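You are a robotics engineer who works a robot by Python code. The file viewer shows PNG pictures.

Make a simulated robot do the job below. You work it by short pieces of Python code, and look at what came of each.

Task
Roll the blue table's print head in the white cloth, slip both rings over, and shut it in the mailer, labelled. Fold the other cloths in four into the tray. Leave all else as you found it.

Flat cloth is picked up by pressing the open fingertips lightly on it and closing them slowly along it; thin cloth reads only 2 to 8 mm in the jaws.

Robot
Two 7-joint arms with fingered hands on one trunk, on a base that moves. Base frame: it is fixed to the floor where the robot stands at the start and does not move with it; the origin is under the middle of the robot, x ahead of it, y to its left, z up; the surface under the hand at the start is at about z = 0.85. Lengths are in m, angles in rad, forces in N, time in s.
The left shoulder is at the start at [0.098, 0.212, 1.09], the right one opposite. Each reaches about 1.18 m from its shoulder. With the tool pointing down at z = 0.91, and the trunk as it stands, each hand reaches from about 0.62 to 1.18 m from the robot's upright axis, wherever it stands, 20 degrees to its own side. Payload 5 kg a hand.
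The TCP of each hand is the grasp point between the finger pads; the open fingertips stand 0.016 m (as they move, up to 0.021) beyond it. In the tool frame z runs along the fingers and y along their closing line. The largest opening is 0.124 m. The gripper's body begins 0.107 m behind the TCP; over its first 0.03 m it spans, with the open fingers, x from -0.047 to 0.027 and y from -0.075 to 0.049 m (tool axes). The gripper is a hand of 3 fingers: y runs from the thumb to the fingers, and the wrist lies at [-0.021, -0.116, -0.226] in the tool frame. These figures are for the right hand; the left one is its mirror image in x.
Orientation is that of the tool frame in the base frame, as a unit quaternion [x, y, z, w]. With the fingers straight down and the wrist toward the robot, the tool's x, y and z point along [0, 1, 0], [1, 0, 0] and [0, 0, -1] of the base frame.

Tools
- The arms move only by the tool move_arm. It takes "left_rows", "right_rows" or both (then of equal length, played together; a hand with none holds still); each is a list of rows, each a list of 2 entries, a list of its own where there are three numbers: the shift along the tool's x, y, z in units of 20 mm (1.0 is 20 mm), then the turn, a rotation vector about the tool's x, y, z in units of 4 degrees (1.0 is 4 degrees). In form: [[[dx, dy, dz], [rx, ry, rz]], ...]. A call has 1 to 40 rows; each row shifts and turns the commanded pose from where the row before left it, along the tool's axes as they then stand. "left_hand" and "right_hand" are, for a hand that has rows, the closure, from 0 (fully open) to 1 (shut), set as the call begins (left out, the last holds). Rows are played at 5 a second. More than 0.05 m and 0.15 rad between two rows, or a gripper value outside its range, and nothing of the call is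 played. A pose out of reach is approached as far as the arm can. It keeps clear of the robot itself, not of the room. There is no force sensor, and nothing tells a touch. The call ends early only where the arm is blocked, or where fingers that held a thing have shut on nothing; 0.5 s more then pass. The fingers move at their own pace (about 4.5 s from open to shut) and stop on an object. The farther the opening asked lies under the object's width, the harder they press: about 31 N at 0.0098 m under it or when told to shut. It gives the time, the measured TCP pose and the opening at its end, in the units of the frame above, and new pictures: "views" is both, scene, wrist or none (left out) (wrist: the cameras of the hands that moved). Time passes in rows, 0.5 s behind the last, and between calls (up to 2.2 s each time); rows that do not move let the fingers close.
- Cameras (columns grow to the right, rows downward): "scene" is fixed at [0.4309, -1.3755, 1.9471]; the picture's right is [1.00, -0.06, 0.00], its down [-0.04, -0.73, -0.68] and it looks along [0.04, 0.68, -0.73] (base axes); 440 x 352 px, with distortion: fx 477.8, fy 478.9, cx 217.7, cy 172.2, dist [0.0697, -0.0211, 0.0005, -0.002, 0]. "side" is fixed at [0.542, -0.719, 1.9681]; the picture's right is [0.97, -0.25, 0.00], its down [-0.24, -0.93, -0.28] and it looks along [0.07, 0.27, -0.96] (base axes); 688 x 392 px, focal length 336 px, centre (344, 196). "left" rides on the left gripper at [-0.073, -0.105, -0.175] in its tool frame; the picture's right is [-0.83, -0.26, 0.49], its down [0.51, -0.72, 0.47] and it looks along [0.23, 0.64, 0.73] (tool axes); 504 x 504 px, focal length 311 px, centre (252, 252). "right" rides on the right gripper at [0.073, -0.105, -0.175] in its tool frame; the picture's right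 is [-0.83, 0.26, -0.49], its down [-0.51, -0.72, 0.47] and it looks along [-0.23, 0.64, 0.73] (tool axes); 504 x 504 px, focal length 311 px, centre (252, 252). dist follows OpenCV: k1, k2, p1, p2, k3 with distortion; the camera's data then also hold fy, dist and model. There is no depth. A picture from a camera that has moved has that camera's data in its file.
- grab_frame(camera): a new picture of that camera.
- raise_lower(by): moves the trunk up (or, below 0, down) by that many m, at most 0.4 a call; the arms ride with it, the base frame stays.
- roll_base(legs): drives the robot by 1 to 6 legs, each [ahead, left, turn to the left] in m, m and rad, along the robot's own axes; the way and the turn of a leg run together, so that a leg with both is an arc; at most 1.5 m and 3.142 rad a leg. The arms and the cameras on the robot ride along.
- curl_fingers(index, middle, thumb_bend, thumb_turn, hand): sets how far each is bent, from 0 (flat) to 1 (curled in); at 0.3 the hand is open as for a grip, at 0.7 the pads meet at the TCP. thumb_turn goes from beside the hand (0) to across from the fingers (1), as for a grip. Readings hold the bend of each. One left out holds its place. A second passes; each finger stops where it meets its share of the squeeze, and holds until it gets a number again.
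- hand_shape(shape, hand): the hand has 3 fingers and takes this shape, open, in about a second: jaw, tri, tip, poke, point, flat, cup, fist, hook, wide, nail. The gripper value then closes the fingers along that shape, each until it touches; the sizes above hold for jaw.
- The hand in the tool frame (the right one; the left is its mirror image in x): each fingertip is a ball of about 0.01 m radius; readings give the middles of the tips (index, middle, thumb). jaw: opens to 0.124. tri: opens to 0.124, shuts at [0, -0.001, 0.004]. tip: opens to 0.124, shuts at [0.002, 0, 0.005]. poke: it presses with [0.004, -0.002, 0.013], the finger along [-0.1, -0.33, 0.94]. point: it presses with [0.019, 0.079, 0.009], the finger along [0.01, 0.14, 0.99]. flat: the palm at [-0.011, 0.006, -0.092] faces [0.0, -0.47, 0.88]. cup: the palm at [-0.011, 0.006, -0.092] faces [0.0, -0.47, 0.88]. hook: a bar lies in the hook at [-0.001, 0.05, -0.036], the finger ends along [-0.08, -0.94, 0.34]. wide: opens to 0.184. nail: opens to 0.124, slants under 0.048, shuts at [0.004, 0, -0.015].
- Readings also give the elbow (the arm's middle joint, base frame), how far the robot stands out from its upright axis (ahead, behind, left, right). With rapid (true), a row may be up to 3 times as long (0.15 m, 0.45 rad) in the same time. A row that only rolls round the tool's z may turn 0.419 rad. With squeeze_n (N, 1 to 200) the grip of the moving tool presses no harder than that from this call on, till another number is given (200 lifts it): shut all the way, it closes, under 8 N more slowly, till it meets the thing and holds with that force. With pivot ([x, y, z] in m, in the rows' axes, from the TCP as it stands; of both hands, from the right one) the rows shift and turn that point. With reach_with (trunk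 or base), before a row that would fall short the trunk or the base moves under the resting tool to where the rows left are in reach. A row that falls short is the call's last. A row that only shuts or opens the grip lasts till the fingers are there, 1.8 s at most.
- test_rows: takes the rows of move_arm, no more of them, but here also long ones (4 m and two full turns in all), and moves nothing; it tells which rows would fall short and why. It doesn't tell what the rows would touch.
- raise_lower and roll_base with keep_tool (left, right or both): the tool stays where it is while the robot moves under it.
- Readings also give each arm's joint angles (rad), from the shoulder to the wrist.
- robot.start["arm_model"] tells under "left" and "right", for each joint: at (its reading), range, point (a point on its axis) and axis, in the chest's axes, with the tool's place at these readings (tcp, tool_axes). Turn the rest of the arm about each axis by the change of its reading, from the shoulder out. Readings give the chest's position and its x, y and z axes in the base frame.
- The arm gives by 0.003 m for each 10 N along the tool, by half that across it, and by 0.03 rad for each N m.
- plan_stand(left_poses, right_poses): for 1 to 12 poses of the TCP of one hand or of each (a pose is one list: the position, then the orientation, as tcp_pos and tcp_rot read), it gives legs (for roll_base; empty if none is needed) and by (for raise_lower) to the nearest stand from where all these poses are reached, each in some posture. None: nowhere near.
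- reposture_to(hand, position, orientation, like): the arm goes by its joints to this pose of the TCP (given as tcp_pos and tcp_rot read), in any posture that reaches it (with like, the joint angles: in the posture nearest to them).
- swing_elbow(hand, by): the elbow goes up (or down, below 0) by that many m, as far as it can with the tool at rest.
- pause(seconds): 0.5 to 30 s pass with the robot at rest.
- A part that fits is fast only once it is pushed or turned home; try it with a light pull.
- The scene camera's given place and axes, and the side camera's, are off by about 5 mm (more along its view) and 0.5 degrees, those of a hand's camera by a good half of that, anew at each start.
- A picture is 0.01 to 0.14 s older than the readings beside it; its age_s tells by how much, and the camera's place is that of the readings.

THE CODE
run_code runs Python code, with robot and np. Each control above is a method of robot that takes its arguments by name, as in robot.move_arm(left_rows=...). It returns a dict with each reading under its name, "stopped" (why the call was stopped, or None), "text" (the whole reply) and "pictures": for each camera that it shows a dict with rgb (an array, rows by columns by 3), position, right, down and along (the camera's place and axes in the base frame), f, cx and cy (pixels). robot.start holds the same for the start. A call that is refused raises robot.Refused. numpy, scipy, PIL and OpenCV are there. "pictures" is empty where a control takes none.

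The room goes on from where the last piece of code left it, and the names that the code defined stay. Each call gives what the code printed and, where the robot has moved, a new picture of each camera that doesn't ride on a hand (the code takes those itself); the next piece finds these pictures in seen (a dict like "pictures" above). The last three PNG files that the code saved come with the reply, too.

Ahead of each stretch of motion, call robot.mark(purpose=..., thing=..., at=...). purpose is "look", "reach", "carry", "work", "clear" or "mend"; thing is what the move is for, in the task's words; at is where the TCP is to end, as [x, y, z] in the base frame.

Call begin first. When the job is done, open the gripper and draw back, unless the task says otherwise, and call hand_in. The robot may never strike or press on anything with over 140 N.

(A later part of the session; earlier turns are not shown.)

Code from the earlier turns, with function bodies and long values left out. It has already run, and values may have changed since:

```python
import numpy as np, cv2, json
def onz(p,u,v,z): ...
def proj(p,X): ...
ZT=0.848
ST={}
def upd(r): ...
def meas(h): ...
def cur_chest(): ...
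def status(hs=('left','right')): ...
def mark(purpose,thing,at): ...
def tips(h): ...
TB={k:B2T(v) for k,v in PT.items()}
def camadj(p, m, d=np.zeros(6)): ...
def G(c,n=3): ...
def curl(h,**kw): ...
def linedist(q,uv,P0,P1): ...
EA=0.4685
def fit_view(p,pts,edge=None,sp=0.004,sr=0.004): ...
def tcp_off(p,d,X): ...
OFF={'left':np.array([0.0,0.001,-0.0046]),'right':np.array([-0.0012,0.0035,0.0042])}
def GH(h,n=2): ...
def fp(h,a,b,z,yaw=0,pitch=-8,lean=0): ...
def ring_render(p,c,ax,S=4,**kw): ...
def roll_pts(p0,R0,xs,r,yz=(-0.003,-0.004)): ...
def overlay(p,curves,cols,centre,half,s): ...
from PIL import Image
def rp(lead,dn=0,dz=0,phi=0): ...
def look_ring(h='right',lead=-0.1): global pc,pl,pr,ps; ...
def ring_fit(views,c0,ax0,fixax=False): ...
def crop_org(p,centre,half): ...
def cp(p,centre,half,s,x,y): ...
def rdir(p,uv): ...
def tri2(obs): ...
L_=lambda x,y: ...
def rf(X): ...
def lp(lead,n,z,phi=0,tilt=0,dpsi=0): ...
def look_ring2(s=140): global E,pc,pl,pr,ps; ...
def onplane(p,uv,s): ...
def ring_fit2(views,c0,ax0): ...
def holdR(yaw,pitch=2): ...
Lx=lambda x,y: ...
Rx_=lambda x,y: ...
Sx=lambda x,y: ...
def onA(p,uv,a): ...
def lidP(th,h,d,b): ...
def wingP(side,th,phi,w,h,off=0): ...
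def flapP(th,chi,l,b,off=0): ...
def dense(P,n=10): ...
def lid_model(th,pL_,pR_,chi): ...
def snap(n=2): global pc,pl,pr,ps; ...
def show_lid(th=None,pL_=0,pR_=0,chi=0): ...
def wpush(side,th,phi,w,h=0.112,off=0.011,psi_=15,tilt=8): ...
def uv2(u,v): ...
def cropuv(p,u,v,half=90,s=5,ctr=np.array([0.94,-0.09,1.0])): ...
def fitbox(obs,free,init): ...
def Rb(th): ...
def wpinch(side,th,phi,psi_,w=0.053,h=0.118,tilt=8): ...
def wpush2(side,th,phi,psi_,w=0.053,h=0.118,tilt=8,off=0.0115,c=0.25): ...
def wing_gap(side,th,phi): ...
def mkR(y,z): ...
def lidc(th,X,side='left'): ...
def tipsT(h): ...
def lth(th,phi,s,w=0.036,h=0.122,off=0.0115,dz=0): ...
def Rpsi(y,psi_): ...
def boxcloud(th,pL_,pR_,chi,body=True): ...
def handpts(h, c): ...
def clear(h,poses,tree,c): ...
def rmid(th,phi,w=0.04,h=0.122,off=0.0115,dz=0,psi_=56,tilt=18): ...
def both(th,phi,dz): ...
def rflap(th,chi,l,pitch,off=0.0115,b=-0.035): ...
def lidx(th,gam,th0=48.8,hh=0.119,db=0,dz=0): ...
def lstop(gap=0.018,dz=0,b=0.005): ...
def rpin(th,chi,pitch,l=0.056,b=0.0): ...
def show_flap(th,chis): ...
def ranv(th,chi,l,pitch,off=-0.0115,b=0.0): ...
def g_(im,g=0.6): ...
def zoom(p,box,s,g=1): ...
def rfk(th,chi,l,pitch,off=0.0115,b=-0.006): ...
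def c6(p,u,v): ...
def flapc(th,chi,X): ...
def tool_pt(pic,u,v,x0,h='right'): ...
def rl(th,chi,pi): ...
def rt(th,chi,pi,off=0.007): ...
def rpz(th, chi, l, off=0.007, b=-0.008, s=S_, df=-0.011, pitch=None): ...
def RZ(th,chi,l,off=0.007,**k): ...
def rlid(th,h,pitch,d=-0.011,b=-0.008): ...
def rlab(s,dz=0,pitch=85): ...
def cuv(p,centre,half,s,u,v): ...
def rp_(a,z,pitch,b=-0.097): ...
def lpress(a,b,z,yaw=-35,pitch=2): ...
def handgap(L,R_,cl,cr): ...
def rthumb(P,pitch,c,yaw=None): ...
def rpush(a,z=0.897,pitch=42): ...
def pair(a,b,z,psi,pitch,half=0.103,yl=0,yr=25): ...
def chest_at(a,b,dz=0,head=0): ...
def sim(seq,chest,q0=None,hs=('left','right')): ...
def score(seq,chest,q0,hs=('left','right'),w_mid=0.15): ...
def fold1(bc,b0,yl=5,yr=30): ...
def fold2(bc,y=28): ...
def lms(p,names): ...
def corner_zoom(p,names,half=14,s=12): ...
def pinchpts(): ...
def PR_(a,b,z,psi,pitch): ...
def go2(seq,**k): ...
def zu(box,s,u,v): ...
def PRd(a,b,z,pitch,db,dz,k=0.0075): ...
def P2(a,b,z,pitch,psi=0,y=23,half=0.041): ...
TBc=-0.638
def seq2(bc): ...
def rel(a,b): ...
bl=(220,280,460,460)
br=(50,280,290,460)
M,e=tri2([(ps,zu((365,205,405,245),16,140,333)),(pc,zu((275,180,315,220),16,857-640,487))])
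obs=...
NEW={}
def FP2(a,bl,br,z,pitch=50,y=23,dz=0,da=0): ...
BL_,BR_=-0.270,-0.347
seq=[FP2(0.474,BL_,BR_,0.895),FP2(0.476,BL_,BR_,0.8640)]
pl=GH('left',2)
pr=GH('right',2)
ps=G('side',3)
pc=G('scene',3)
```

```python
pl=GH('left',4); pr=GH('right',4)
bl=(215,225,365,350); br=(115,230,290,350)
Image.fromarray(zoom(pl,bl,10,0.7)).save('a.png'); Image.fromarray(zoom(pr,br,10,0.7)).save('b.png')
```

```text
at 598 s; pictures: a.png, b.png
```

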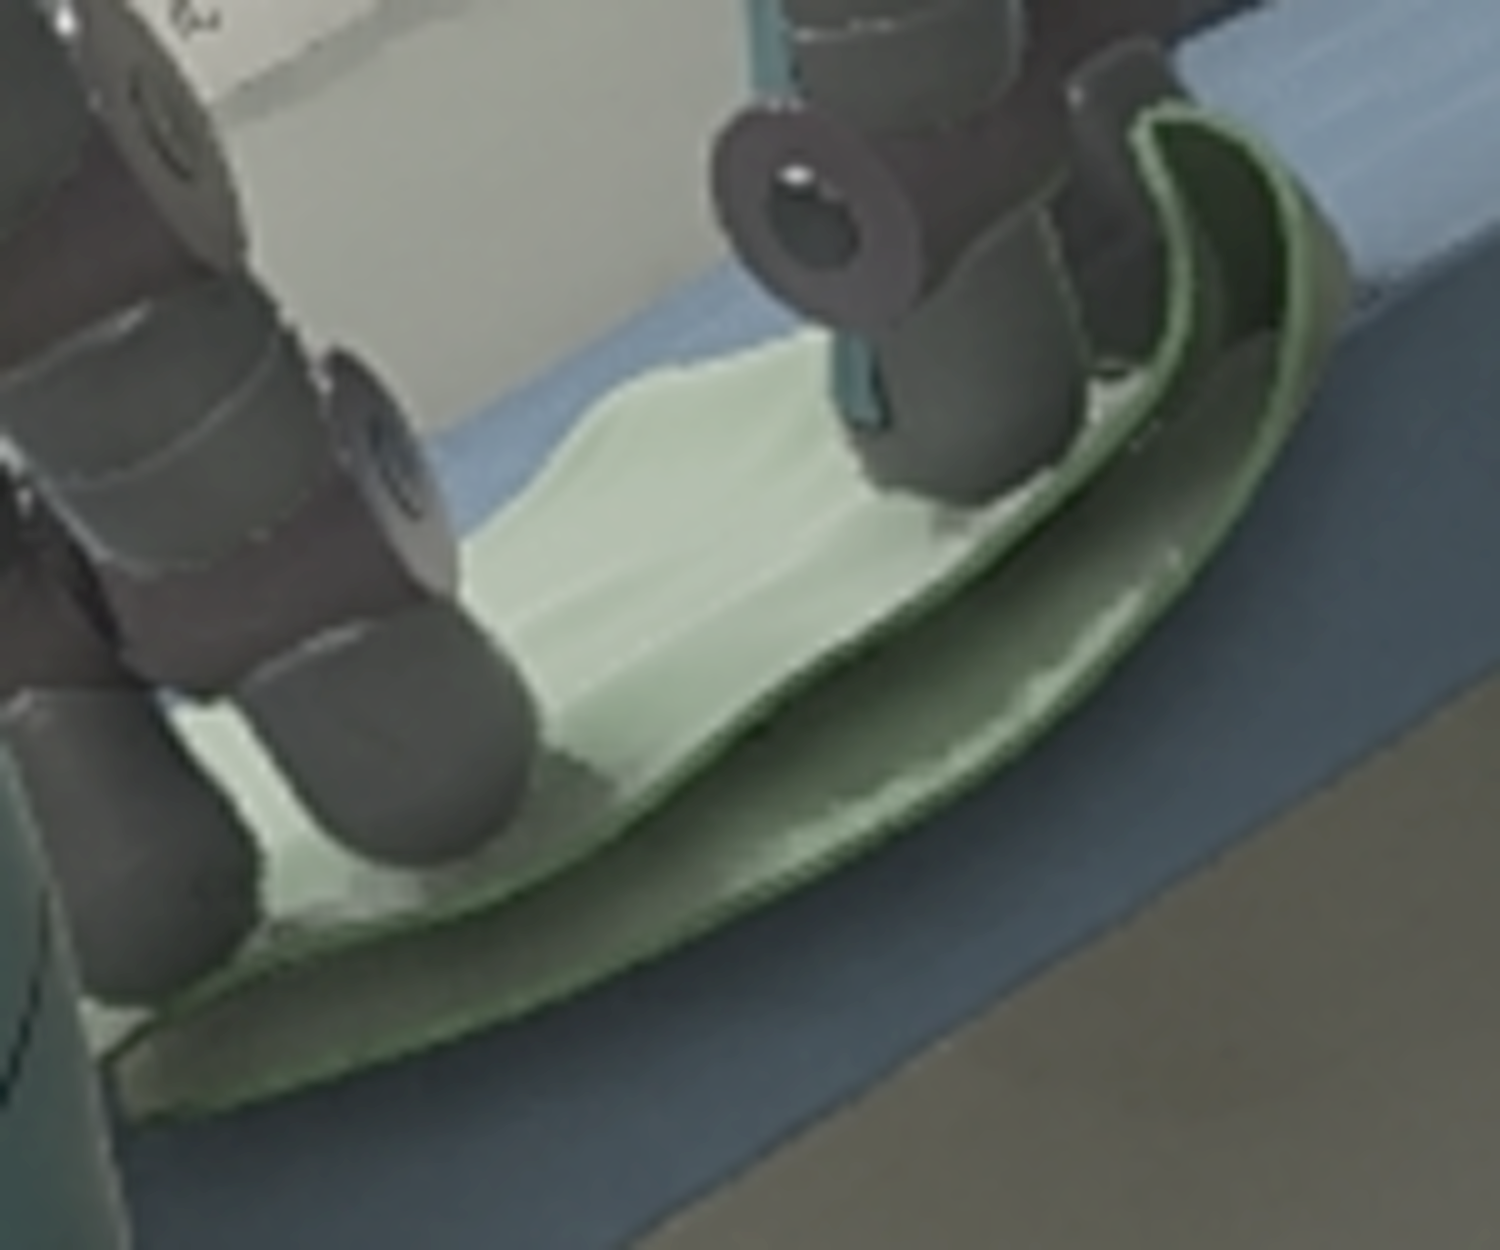

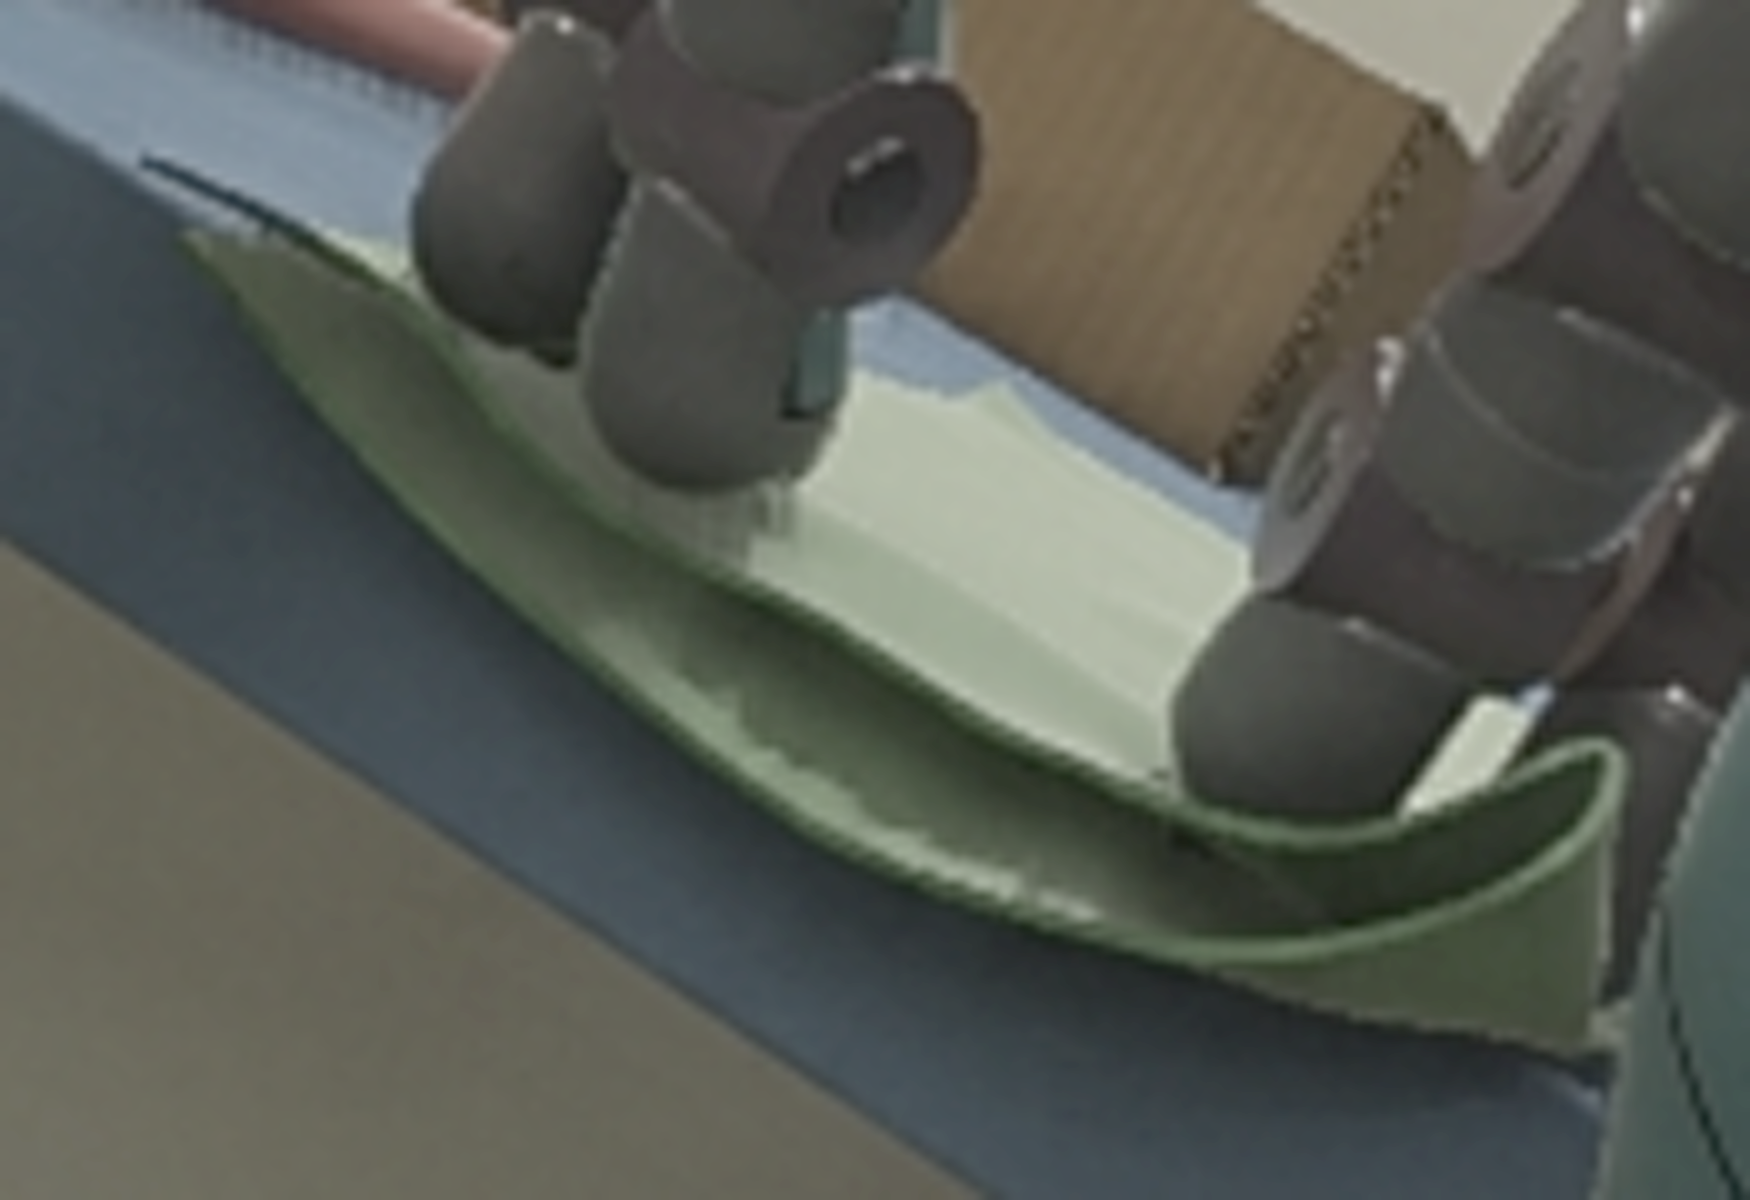

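```python
def ona(p,uv,a):
    d=rdir(p,uv); return p['position']+d*(a-p['position'][0])/d[0]
print('edge z',[ona(pl,zu(bl,10,1490,225),EA).round(4),ona(pr,zu(br,10,10,105),EA).round(4),ona(pr,zu(br,10,1590,1100),EA).round(4)])
print('L bottom',[ona(pl,zu(bl,10,*u),0.443).round(4) for u in((135,1115),(400,1060),(700,935),(1000,765),(1200,570),(1290,380))])
print('R bottom',[ona(pr,zu(br,10,*u),0.443).round(4) for u in((180,238),(400,505),(600,680),(850,858),(1200,960),(1450,910))])
print('L top',[ona(pl,zu(bl,10,*u),0.449).round(4) for u in((110,1060),(300,955),(550,875),(800,690),(1100,460))])
print('R top',[ona(pr,zu(br,10,*u),0.449).round(4) for u in((143,160),(400,310),(600,520),(900,670),(1300,843))])
print(tri2([(pl,zu(bl,10,1150,120)),(pr,zu(br,10,1605,745))]))
```

```text
edge z [array([ 0.4685, -0.3753,  0.8499]), array([ 0.4685, -0.2223,  0.8477]), array([ 0.4685, -0.3671,  0.8486])]
L bottom [array([ 0.443 , -0.253 ,  0.8527]), array([ 0.443 , -0.269 ,  0.8466]), array([ 0.443 , -0.2897,  0.8428]), array([ 0.443 , -0.3127,  0.8414]), array([ 0.443 , -0.3315,  0.845 ]), array([ 0.443 , -0.3439,  0.8525])]
R bottom [array([ 0.443 , -0.254 ,  0.8508]), array([ 0.443 , -0.2778,  0.8436]), array([ 0.443 , -0.2963,  0.8411]), array([ 0.443 , -0.3172,  0.8403]), array([ 0.443 , -0.3405,  0.8471]), array([ 0.443 , -0.3527,  0.8584])]
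L top [array([ 0.449 , -0.2533,  0.8556]), array([ 0.449 , -0.2672,  0.8547]), array([ 0.449 , -0.284 ,  0.8503]), array([ 0.449 , -0.305 ,  0.8517]), array([ 0.449 , -0.3316,  0.8539])]
R top [array([ 0.449 , -0.2452,  0.853 ]), array([ 0.449 , -0.2679,  0.8538]), array([ 0.449 , -0.2885,  0.849 ]), array([ 0.449 , -0.3122,  0.8514]), array([ 0.449 , -0.3417,  0.856 ])]
(array([ 0.46687953, -0.35526482,  0.87077295]), [0.0, 0.0])
at 598 s; pictures: none, as the robot has not moved
```

```python
mark('reach','green cloth',[0.462,-0.309,0.855])
for h in('left','right'): curl(h,thumb_bend=0.78)
r=robot.pause(seconds=1.2); upd(r); status()
print(tipsT('left'),tipsT('right'),ST['left_bend'],ST['right_bend'])
pl=GH('left',2); pr=GH('right',2)
Image.fromarray(np.hstack([zoom(pl,(160,180,460,420),3,0.7),zoom(pr,(44,180,344,420),3,0.7)])).save('c.png')
```

```text
left curl None [0.66, 0.67, 0.72, 1.0] [[-0.0098, 0.013, 0.0063], [0.0165, 0.0131, 0.0057], [-0.0007, -0.0063, 0.003]] 0.006
right curl None [0.65, 0.67, 0.74, 1.0] [[0.0095, 0.0138, 0.0076], [-0.016, 0.0129, 0.0058], [0.0031, -0.0046, 0.0008]] 0.0062
left tcp [ 0.4583 -0.272   0.8589] z=[ 0.71 -0.3  -0.64] y=[ 0.59 -0.25  0.77] err mm [-0.2 -1.2  1.8] deg 0.1 w 0.0052 q [-0.145, 0.555, -0.328, 2.096, -0.995, -0.133, 1.361] elb [-0.15  0.06  0.96]
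right tcp [ 0.4585 -0.3523  0.8488] z=[ 0.7   0.3  -0.64] y=[0.59 0.26 0.76] err mm [-3.1 -0.5  0.8] deg 0.3 w 0.0056 q [0.452, 0.646, -1.201, 2.023, -1.117, -0.798, 1.62] elb [ 0.07 -0.87  0.97]
[[-9.30000000e-03  1.51000000e-02  7.20000000e-03]
 [ 1.65000000e-02  1.31000000e-02  5.70000000e-03]
 [-1.30000000e-03 -1.80000000e-03 -1.95422136e-17]] [[ 0.0087  0.019   0.0078]
 [-0.0159  0.0148  0.0068]
 [ 0.0037  0.0023 -0.0021]] [0.64, 0.67, 0.72, 1.0] [0.61, 0.65, 0.72, 1.0]
at 602 s; pictures: scene, side, c.png
```

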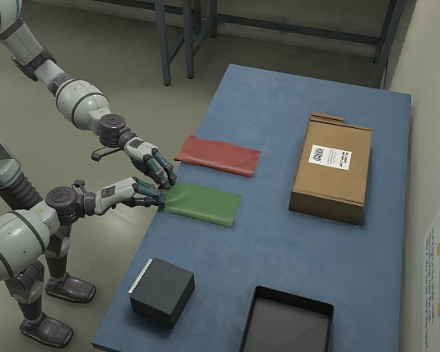

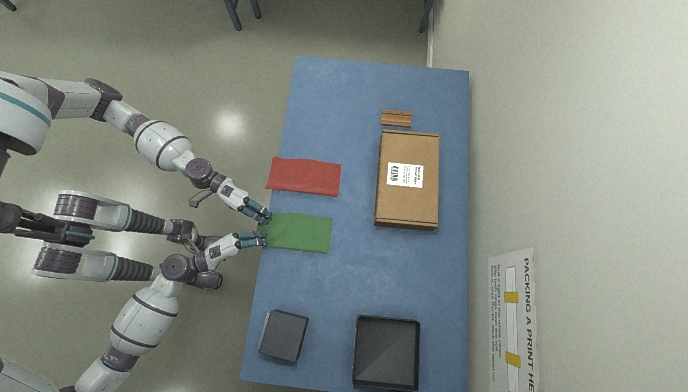

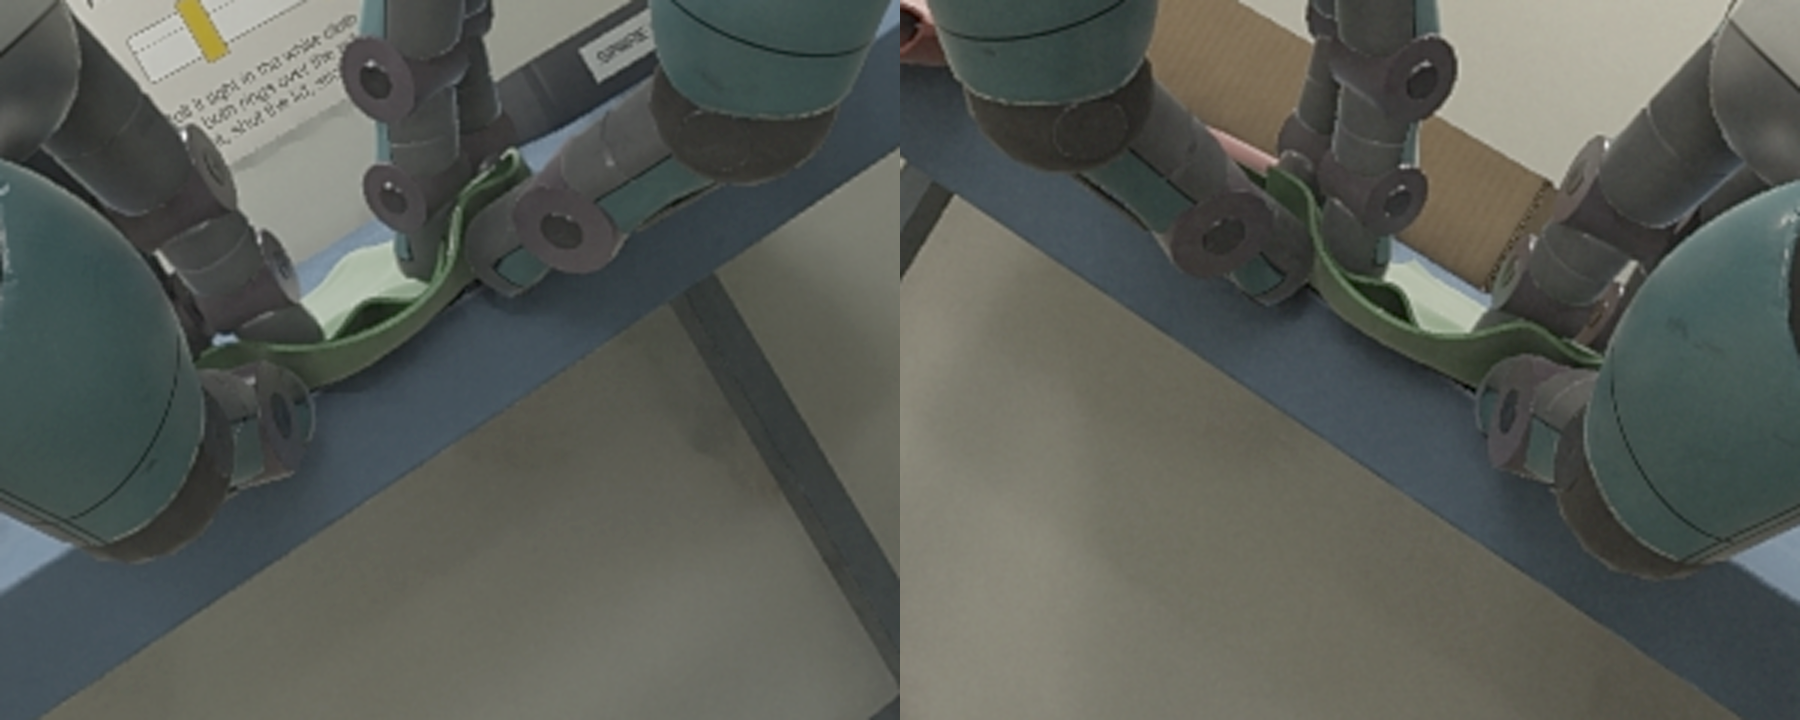

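```python
pp=pinchpts(); print(pp)
H2=float(pp['left'][1]-pp['right'][1])/2; bc=float(pp['left'][1]+pp['right'][1])/2; print(H2,bc)
def Q(a,b,z,pitch,psi=0,y=23): return P2(a,b,z,pitch,psi,y,H2)
seq=[Q(0.462,bc,0.885,50),Q(0.50,bc,0.96,51),Q(0.58,bc,1.05,53),Q(0.675,bc-0.02,1.115,54),Q(0.735,-0.47,1.14,54),Q(0.755,TBc,1.135,54)]
_=sim(seq,cur_chest())
mark('carry','green cloth',[0.755,TBc,1.135])
go2(seq,v=0.15,w=0.5,blend=0.5)
pl=GH('left',2); pr=GH('right',2); ps=G('side',3); pc=G('scene',3)
Image.fromarray(np.hstack([zoom(pl,(0,0,504,504),1.8),zoom(pr,(0,0,504,504),1.8)])).save('c.png')
Image.fromarray(zoom(ps,(280,290,440,392),9)).save('a.png'); Image.fromarray(zoom(pc,(160,200,350,352),7)).save('b.png')
```

```text
{'left': array([ 0.46130065, -0.26890454,  0.85109932]), 'right': array([ 0.46130065, -0.34809546,  0.85109932])}
0.039595457548001256 -0.3085
l [ 0.46 -0.27  0.89] err 0.000 q [-0.11  0.66 -0.39  2.16 -0.92 -0.24  1.36] marg 0.35 j4 elb [-0.12  0.1   0.98] wr [ 0.24 -0.15  0.95]
l [ 0.5  -0.27  0.97] err 0.000 q [ 0.08  0.81 -0.5   2.25 -0.7  -0.41  1.3 ] marg 0.27 j4 elb [-0.05  0.15  1.01] wr [ 0.28 -0.15  1.02]
l [ 0.58 -0.27  1.06] err 0.000 q [ 0.4   0.88 -0.6   2.23 -0.42 -0.51  1.22] marg 0.28 j4 elb [0.06 0.17 1.05] wr [ 0.36 -0.15  1.1 ]
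l [ 0.67 -0.29  1.12] err 0.000 q [ 0.73  0.83 -0.73  2.09 -0.21 -0.54  1.12] marg 0.43 j4 elb [0.16 0.15 1.07] wr [ 0.45 -0.17  1.16]
l [ 0.73 -0.43  1.15] err 0.000 q [ 0.93  0.53 -0.87  1.92 -0.21 -0.69  1.01] marg 0.59 j4 elb [0.26 0.03 1.05] wr [ 0.51 -0.31  1.18]
l [ 0.75 -0.6   1.14] err 0.000 q [ 0.99  0.19 -0.95  1.69 -0.37 -0.76  1.01] marg 0.60 j2 elb [ 0.31 -0.13  1.03] wr [ 0.53 -0.48  1.18]
r [ 0.46 -0.35  0.88] err 0.000 q [ 0.47  0.65 -1.18  2.09 -1.03 -0.81  1.53] marg 0.42 j4 elb [ 0.07 -0.88  0.97] wr [ 0.24 -0.47  0.94]
r [ 0.5  -0.35  0.96] err 0.000 q [ 0.56  0.65 -1.12  2.17 -0.83 -0.83  1.38] marg 0.34 j4 elb [ 0.11 -0.88  0.99] wr [ 0.28 -0.47  1.01]
r [ 0.58 -0.35  1.05] err 0.000 q [ 0.74  0.63 -1.05  2.16 -0.57 -0.83  1.26] marg 0.36 j4 elb [ 0.18 -0.87  1.01] wr [ 0.36 -0.47  1.09]
r [ 0.68 -0.37  1.11] err 0.000 q [ 0.91  0.62 -1.    2.03 -0.37 -0.75  1.21] marg 0.48 j4 elb [ 0.24 -0.87  1.06] wr [ 0.45 -0.49  1.15]
r [ 0.74 -0.51  1.14] err 0.000 q [ 0.96  0.83 -0.91  1.94 -0.22 -0.49  1.26] marg 0.58 j4 elb [ 0.21 -0.95  1.12] wr [ 0.51 -0.63  1.18]
r [ 0.76 -0.68  1.13] err 0.000 q [ 0.86  1.03 -0.77  1.79 -0.19 -0.17  1.33] marg 0.72 j4 elb [ 0.14 -1.01  1.16] wr [ 0.53 -0.8   1.17]
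rows 26 t 608.0
left tcp [ 0.7522 -0.6009  1.1406] z=[ 0.75 -0.31 -0.59] y=[ 0.54 -0.23  0.81] err mm [ 0.2 -0.6 -0.1] deg 0.2 w 0.005 q [0.998, 0.197, -0.956, 1.698, -0.375, -0.768, 1.014] elb [ 0.32 -0.12  1.03]
right tcp [ 0.7553 -0.6825  1.132 ] z=[ 0.75  0.32 -0.59] y=[0.54 0.23 0.81] err mm [ 0.2 -1.2  0.3] deg 0.2 w 0.0056 q [0.892, 1.047, -0.806, 1.799, -0.319, -0.175, 1.482] elb [ 0.14 -1.01  1.17]
at 609 s; pictures: scene, side, c.png, a.png, b.png
```

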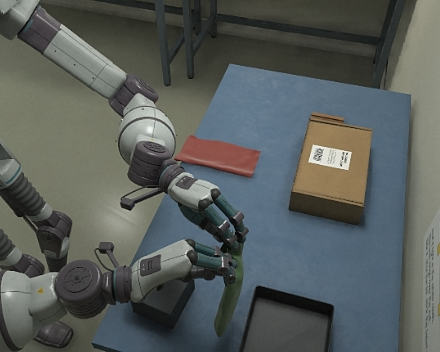

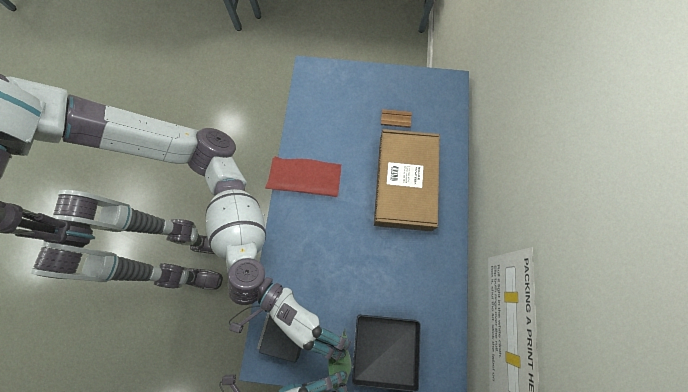

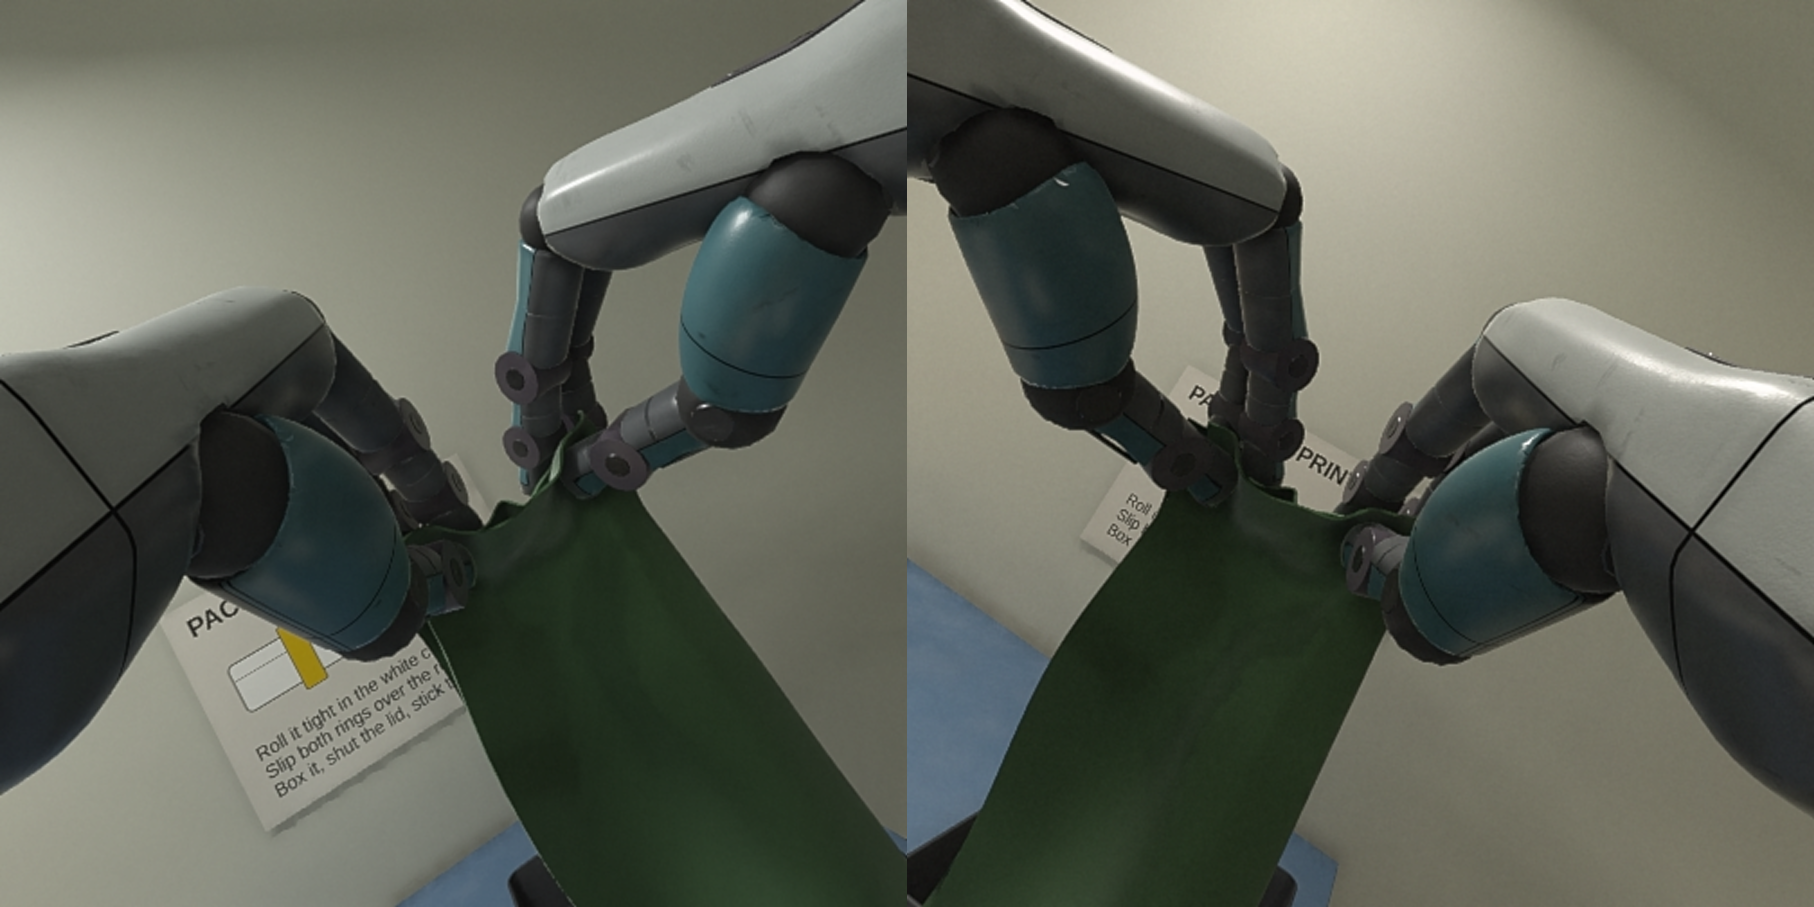

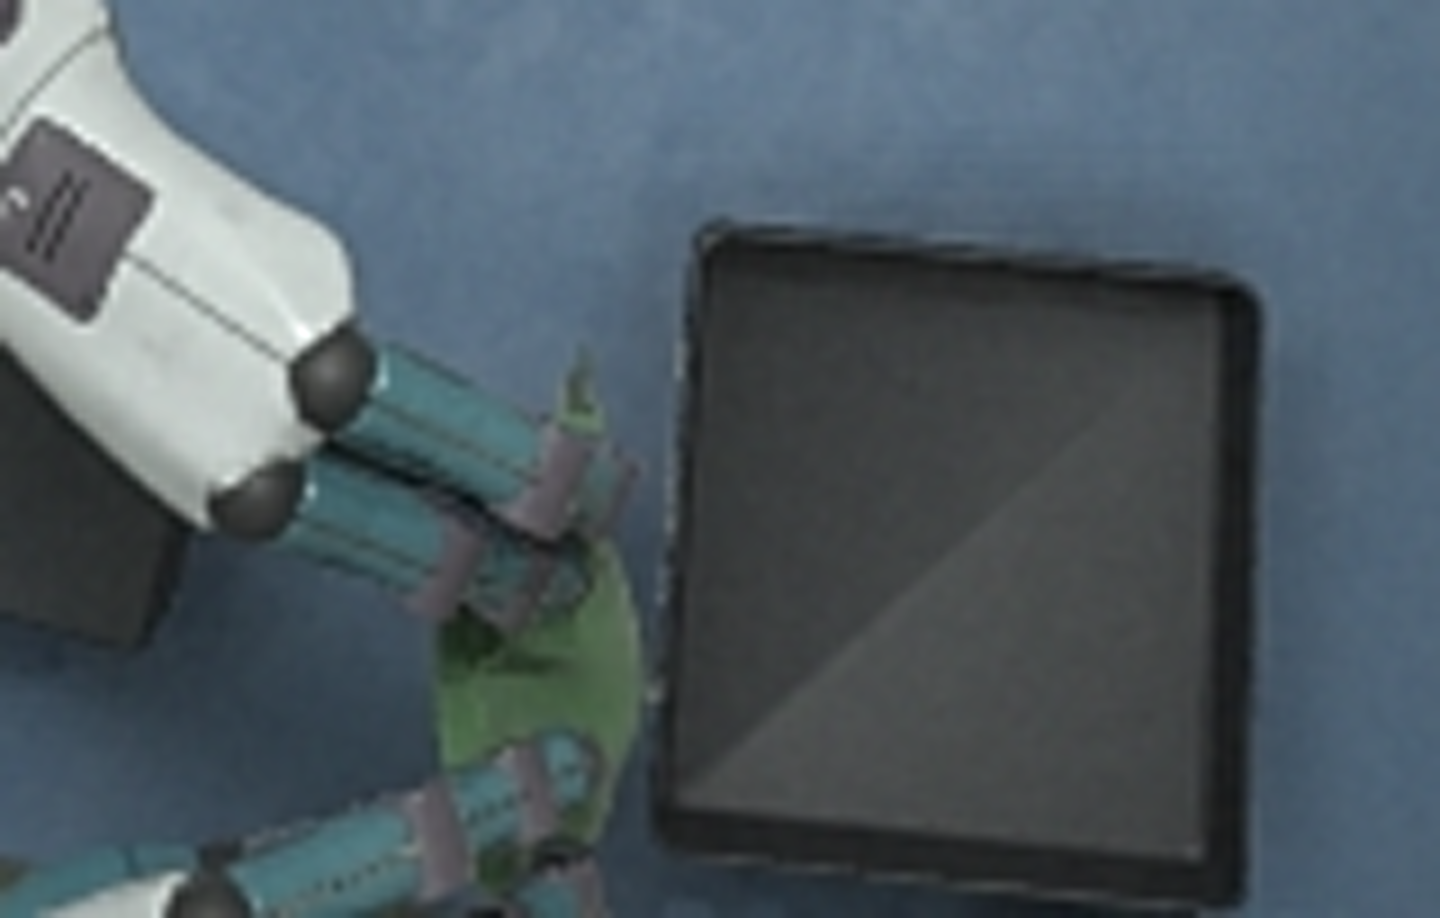

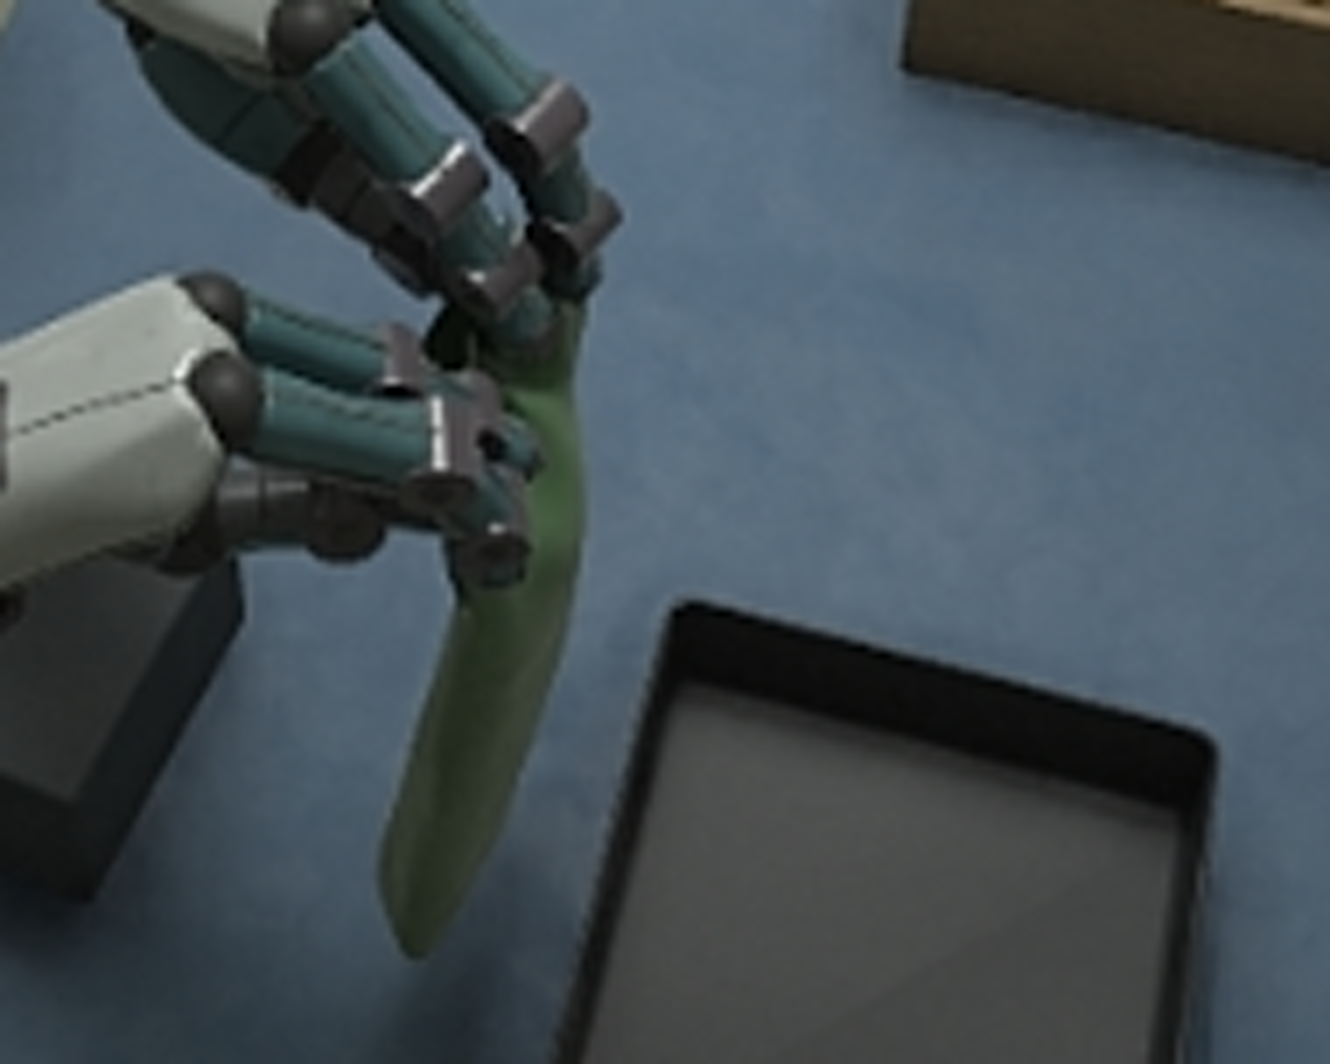

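```python
bs=(280,290,440,392); bc_=(160,200,350,352)
def onb(p,uv,b):
    d=rdir(p,uv); return p['position']+d*(b-p['position'][1])/d[1]
for b in(-0.69,-0.70,-0.71): print('crease bottom',onb(pc,zu(bc_,7,415,958),b).round(4))
for z in(0.90,0.91): print('hem corner',onz(ps,*zu(bs,9,583,348),z).round(4))
print('rim NL',tri2([(ps,zu(bs,9,705,228)),(pc,zu(bc_,7,672,600))]),'rim FL',tri2([(ps,zu(bs,9,1255,283)),(pc,zu(bc_,7,1217,738))]))
print('floor NL',tri2([(ps,zu(bs,9,718,250)),(pc,zu(bc_,7,682,680))]),'floor FL',tri2([(ps,zu(bs,9,1220,310)),(pc,zu(bc_,7,1180,803))]))
print('rim NR',onz(ps,*zu(bs,9,652,845),0.893),'FR',onz(ps,*zu(bs,9,1243,905),0.893),'floor NR',onz(ps,*zu(bs,9,675,805),0.852),'FR',onz(ps,*zu(bs,9,1203,858),0.852))
Image.fromarray(zoom(ps,(325,320,365,392),16,0.8)).save('a.png')
for h in('left','right'):
    print(h,(tips(h)+OFF[h]).round(4))
```

```text
crease bottom [ 0.7519 -0.69    0.8835]
crease bottom [ 0.7548 -0.7     0.9072]
crease bottom [ 0.7578 -0.71    0.9309]
hem corner [ 0.7672 -0.5868  0.9   ]
hem corner [ 0.7671 -0.5858  0.91  ]
rim NL (array([ 0.80330877, -0.54573647,  0.89312833]), [1.0, 1.0]) rim FL (array([ 0.98968457, -0.54342871,  0.89521505]), [0.7, 0.7])
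floor NL (array([ 0.81069274, -0.55442815,  0.85587002]), [0.4, 0.4]) floor FL (array([ 0.98387701, -0.55496716,  0.86696211]), [0.4, 0.4])
rim NR [ 0.80473634 -0.73299093  0.893     ] FR [ 0.9935693  -0.73040182  0.893     ] floor NR [ 0.81303059 -0.72970336  0.852     ] FR [ 0.98877753 -0.72717076  0.852     ]
left [[ 0.761  -0.6142  1.1459]
 [ 0.768  -0.5895  1.1421]
 [ 0.75   -0.6004  1.1357]]
right [[ 0.7665 -0.6623  1.1514]
 [ 0.7682 -0.6888  1.1441]
 [ 0.7504 -0.6749  1.1471]]
at 609 s; pictures: a.png
```

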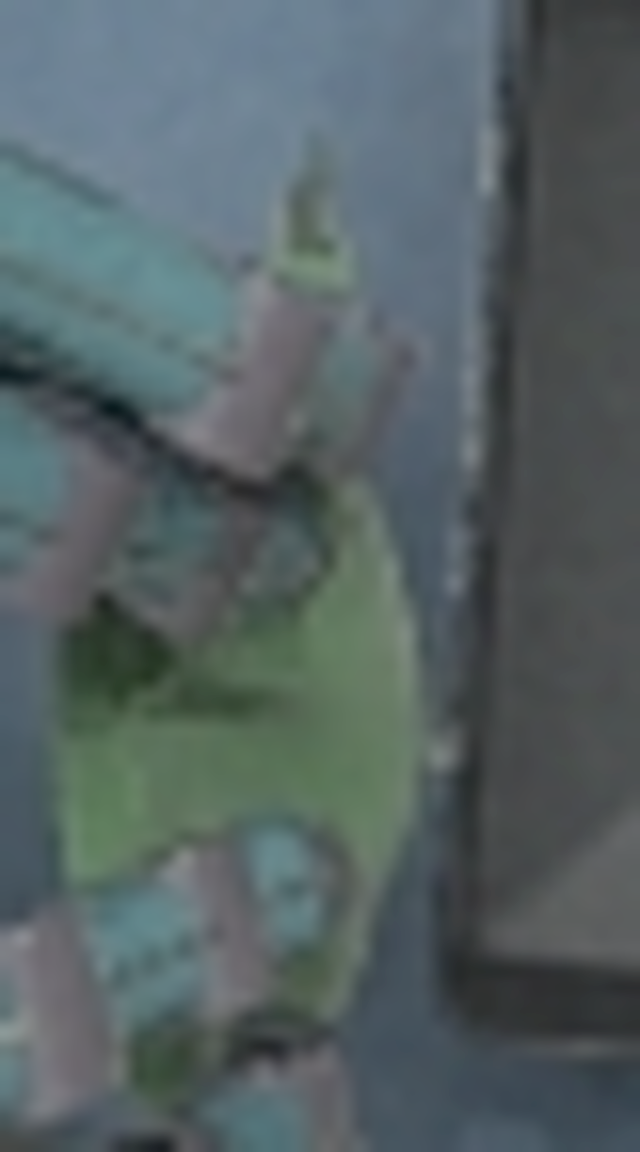

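```python
seq=[Q(0.815,TBc,1.133,53),Q(0.836,TBc,1.095,52),Q(0.846,TBc,1.077,52),Q(0.888,TBc,1.052,51),Q(0.935,TBc,1.008,50)]
_=sim(seq+[Q(0.975,TBc,0.97,48)],cur_chest())
mark('work','green cloth',[0.935,TBc,1.008])
go2(seq,v=0.075,w=0.5,blend=0.5)
pl=GH('left',2); pr=GH('right',2); ps=G('side',3); pc=G('scene',3)
Image.fromarray(np.hstack([zoom(pl,(0,0,504,504),1.8,0.7),zoom(pr,(0,0,504,504),1.8,0.7)])).save('c.png')
Image.fromarray(zoom(ps,(330,290,450,392),9,0.7)).save('a.png'); Image.fromarray(zoom(pc,(210,230,370,352),8,0.7)).save('b.png')
```

```text
l [ 0.81 -0.6   1.14] err 0.000 q [ 1.08  0.17 -0.96  1.53 -0.33 -0.68  1.03] marg 0.57 j2 elb [ 0.34 -0.14  1.06] wr [ 0.59 -0.48  1.18]
l [ 0.83 -0.6   1.1 ] err 0.000 q [ 1.07  0.15 -0.96  1.43 -0.37 -0.61  1.07] marg 0.55 j2 elb [ 0.34 -0.15  1.06] wr [ 0.61 -0.48  1.15]
l [ 0.84 -0.6   1.08] err 0.000 q [ 1.06  0.14 -0.95  1.38 -0.41 -0.57  1.1 ] marg 0.54 j2 elb [ 0.34 -0.15  1.06] wr [ 0.62 -0.48  1.13]
l [ 0.89 -0.6   1.06] err 0.000 q [ 1.1   0.09 -0.95  1.2  -0.44 -0.46  1.15] marg 0.49 j2 elb [ 0.35 -0.18  1.07] wr [ 0.67 -0.48  1.11]
l [ 0.93 -0.6   1.01] err 0.000 q [ 1.12 -0.01 -0.88  0.93 -0.6  -0.29  1.25] marg 0.39 j2 elb [ 0.36 -0.22  1.08] wr [ 0.71 -0.48  1.07]
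l [ 0.97 -0.6   0.98] err 0.000 q [ 1.16 -0.19 -0.57  0.59 -1.01 -0.07  1.36] marg 0.21 j2 elb [ 0.36 -0.3   1.11] wr [ 0.75 -0.48  1.04]
r [ 0.82 -0.68  1.13] err 0.000 q [ 1.06  0.97 -0.95  1.63 -0.25 -0.12  1.43] marg 0.88 j4 elb [ 0.19 -0.99  1.18] wr [ 0.59 -0.8   1.17]
r [ 0.84 -0.68  1.09] err 0.000 q [ 1.04  0.91 -0.93  1.53 -0.26 -0.07  1.4 ] marg 0.98 j4 elb [ 0.21 -0.97  1.16] wr [ 0.62 -0.8   1.14]
r [ 0.85 -0.68  1.07] err 0.000 q [ 1.01  0.87 -0.89  1.48 -0.28 -0.04  1.38] marg 1.03 j4 elb [ 0.21 -0.96  1.14] wr [ 0.63 -0.8   1.12]
r [ 0.89 -0.68  1.05] err 0.000 q [ 1.07  0.78 -0.93  1.31 -0.28  0.03  1.36] marg 1.18 j2 elb [ 0.25 -0.93  1.14] wr [ 0.67 -0.8   1.1 ]
r [ 0.94 -0.68  1.  ] err 0.000 q [ 1.1   0.64 -0.9   1.06 -0.31  0.16  1.3 ] marg 1.02 j4 elb [ 0.28 -0.88  1.12] wr [ 0.72 -0.8   1.06]
r [ 0.98 -0.68  0.97] err 0.000 q [ 1.17  0.51 -0.91  0.77 -0.32  0.28  1.26] marg 0.74 j4 elb [ 0.33 -0.82  1.13] wr [ 0.76 -0.8   1.03]
rows 19 t 613.1
left tcp [ 0.9327 -0.6008  1.0138] z=[ 0.71 -0.3  -0.64] y=[ 0.59 -0.25  0.77] err mm [ 0.5 -0.5 -0.2] deg 0.3 w 0.005 q [1.117, -0.019, -0.866, 0.923, -0.616, -0.288, 1.251] elb [ 0.35 -0.23  1.08]
right tcp [ 0.9356 -0.682   1.0056] z=[ 0.71  0.3  -0.64] y=[0.59 0.25 0.77] err mm [ 0.3 -0.6  0.7] deg 0.1 w 0.0056 q [1.096, 0.642, -0.899, 1.056, -0.325, 0.155, 1.319] elb [ 0.28 -0.88  1.12]
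at 613 s; pictures: scene, side, c.png, a.png, b.png
```

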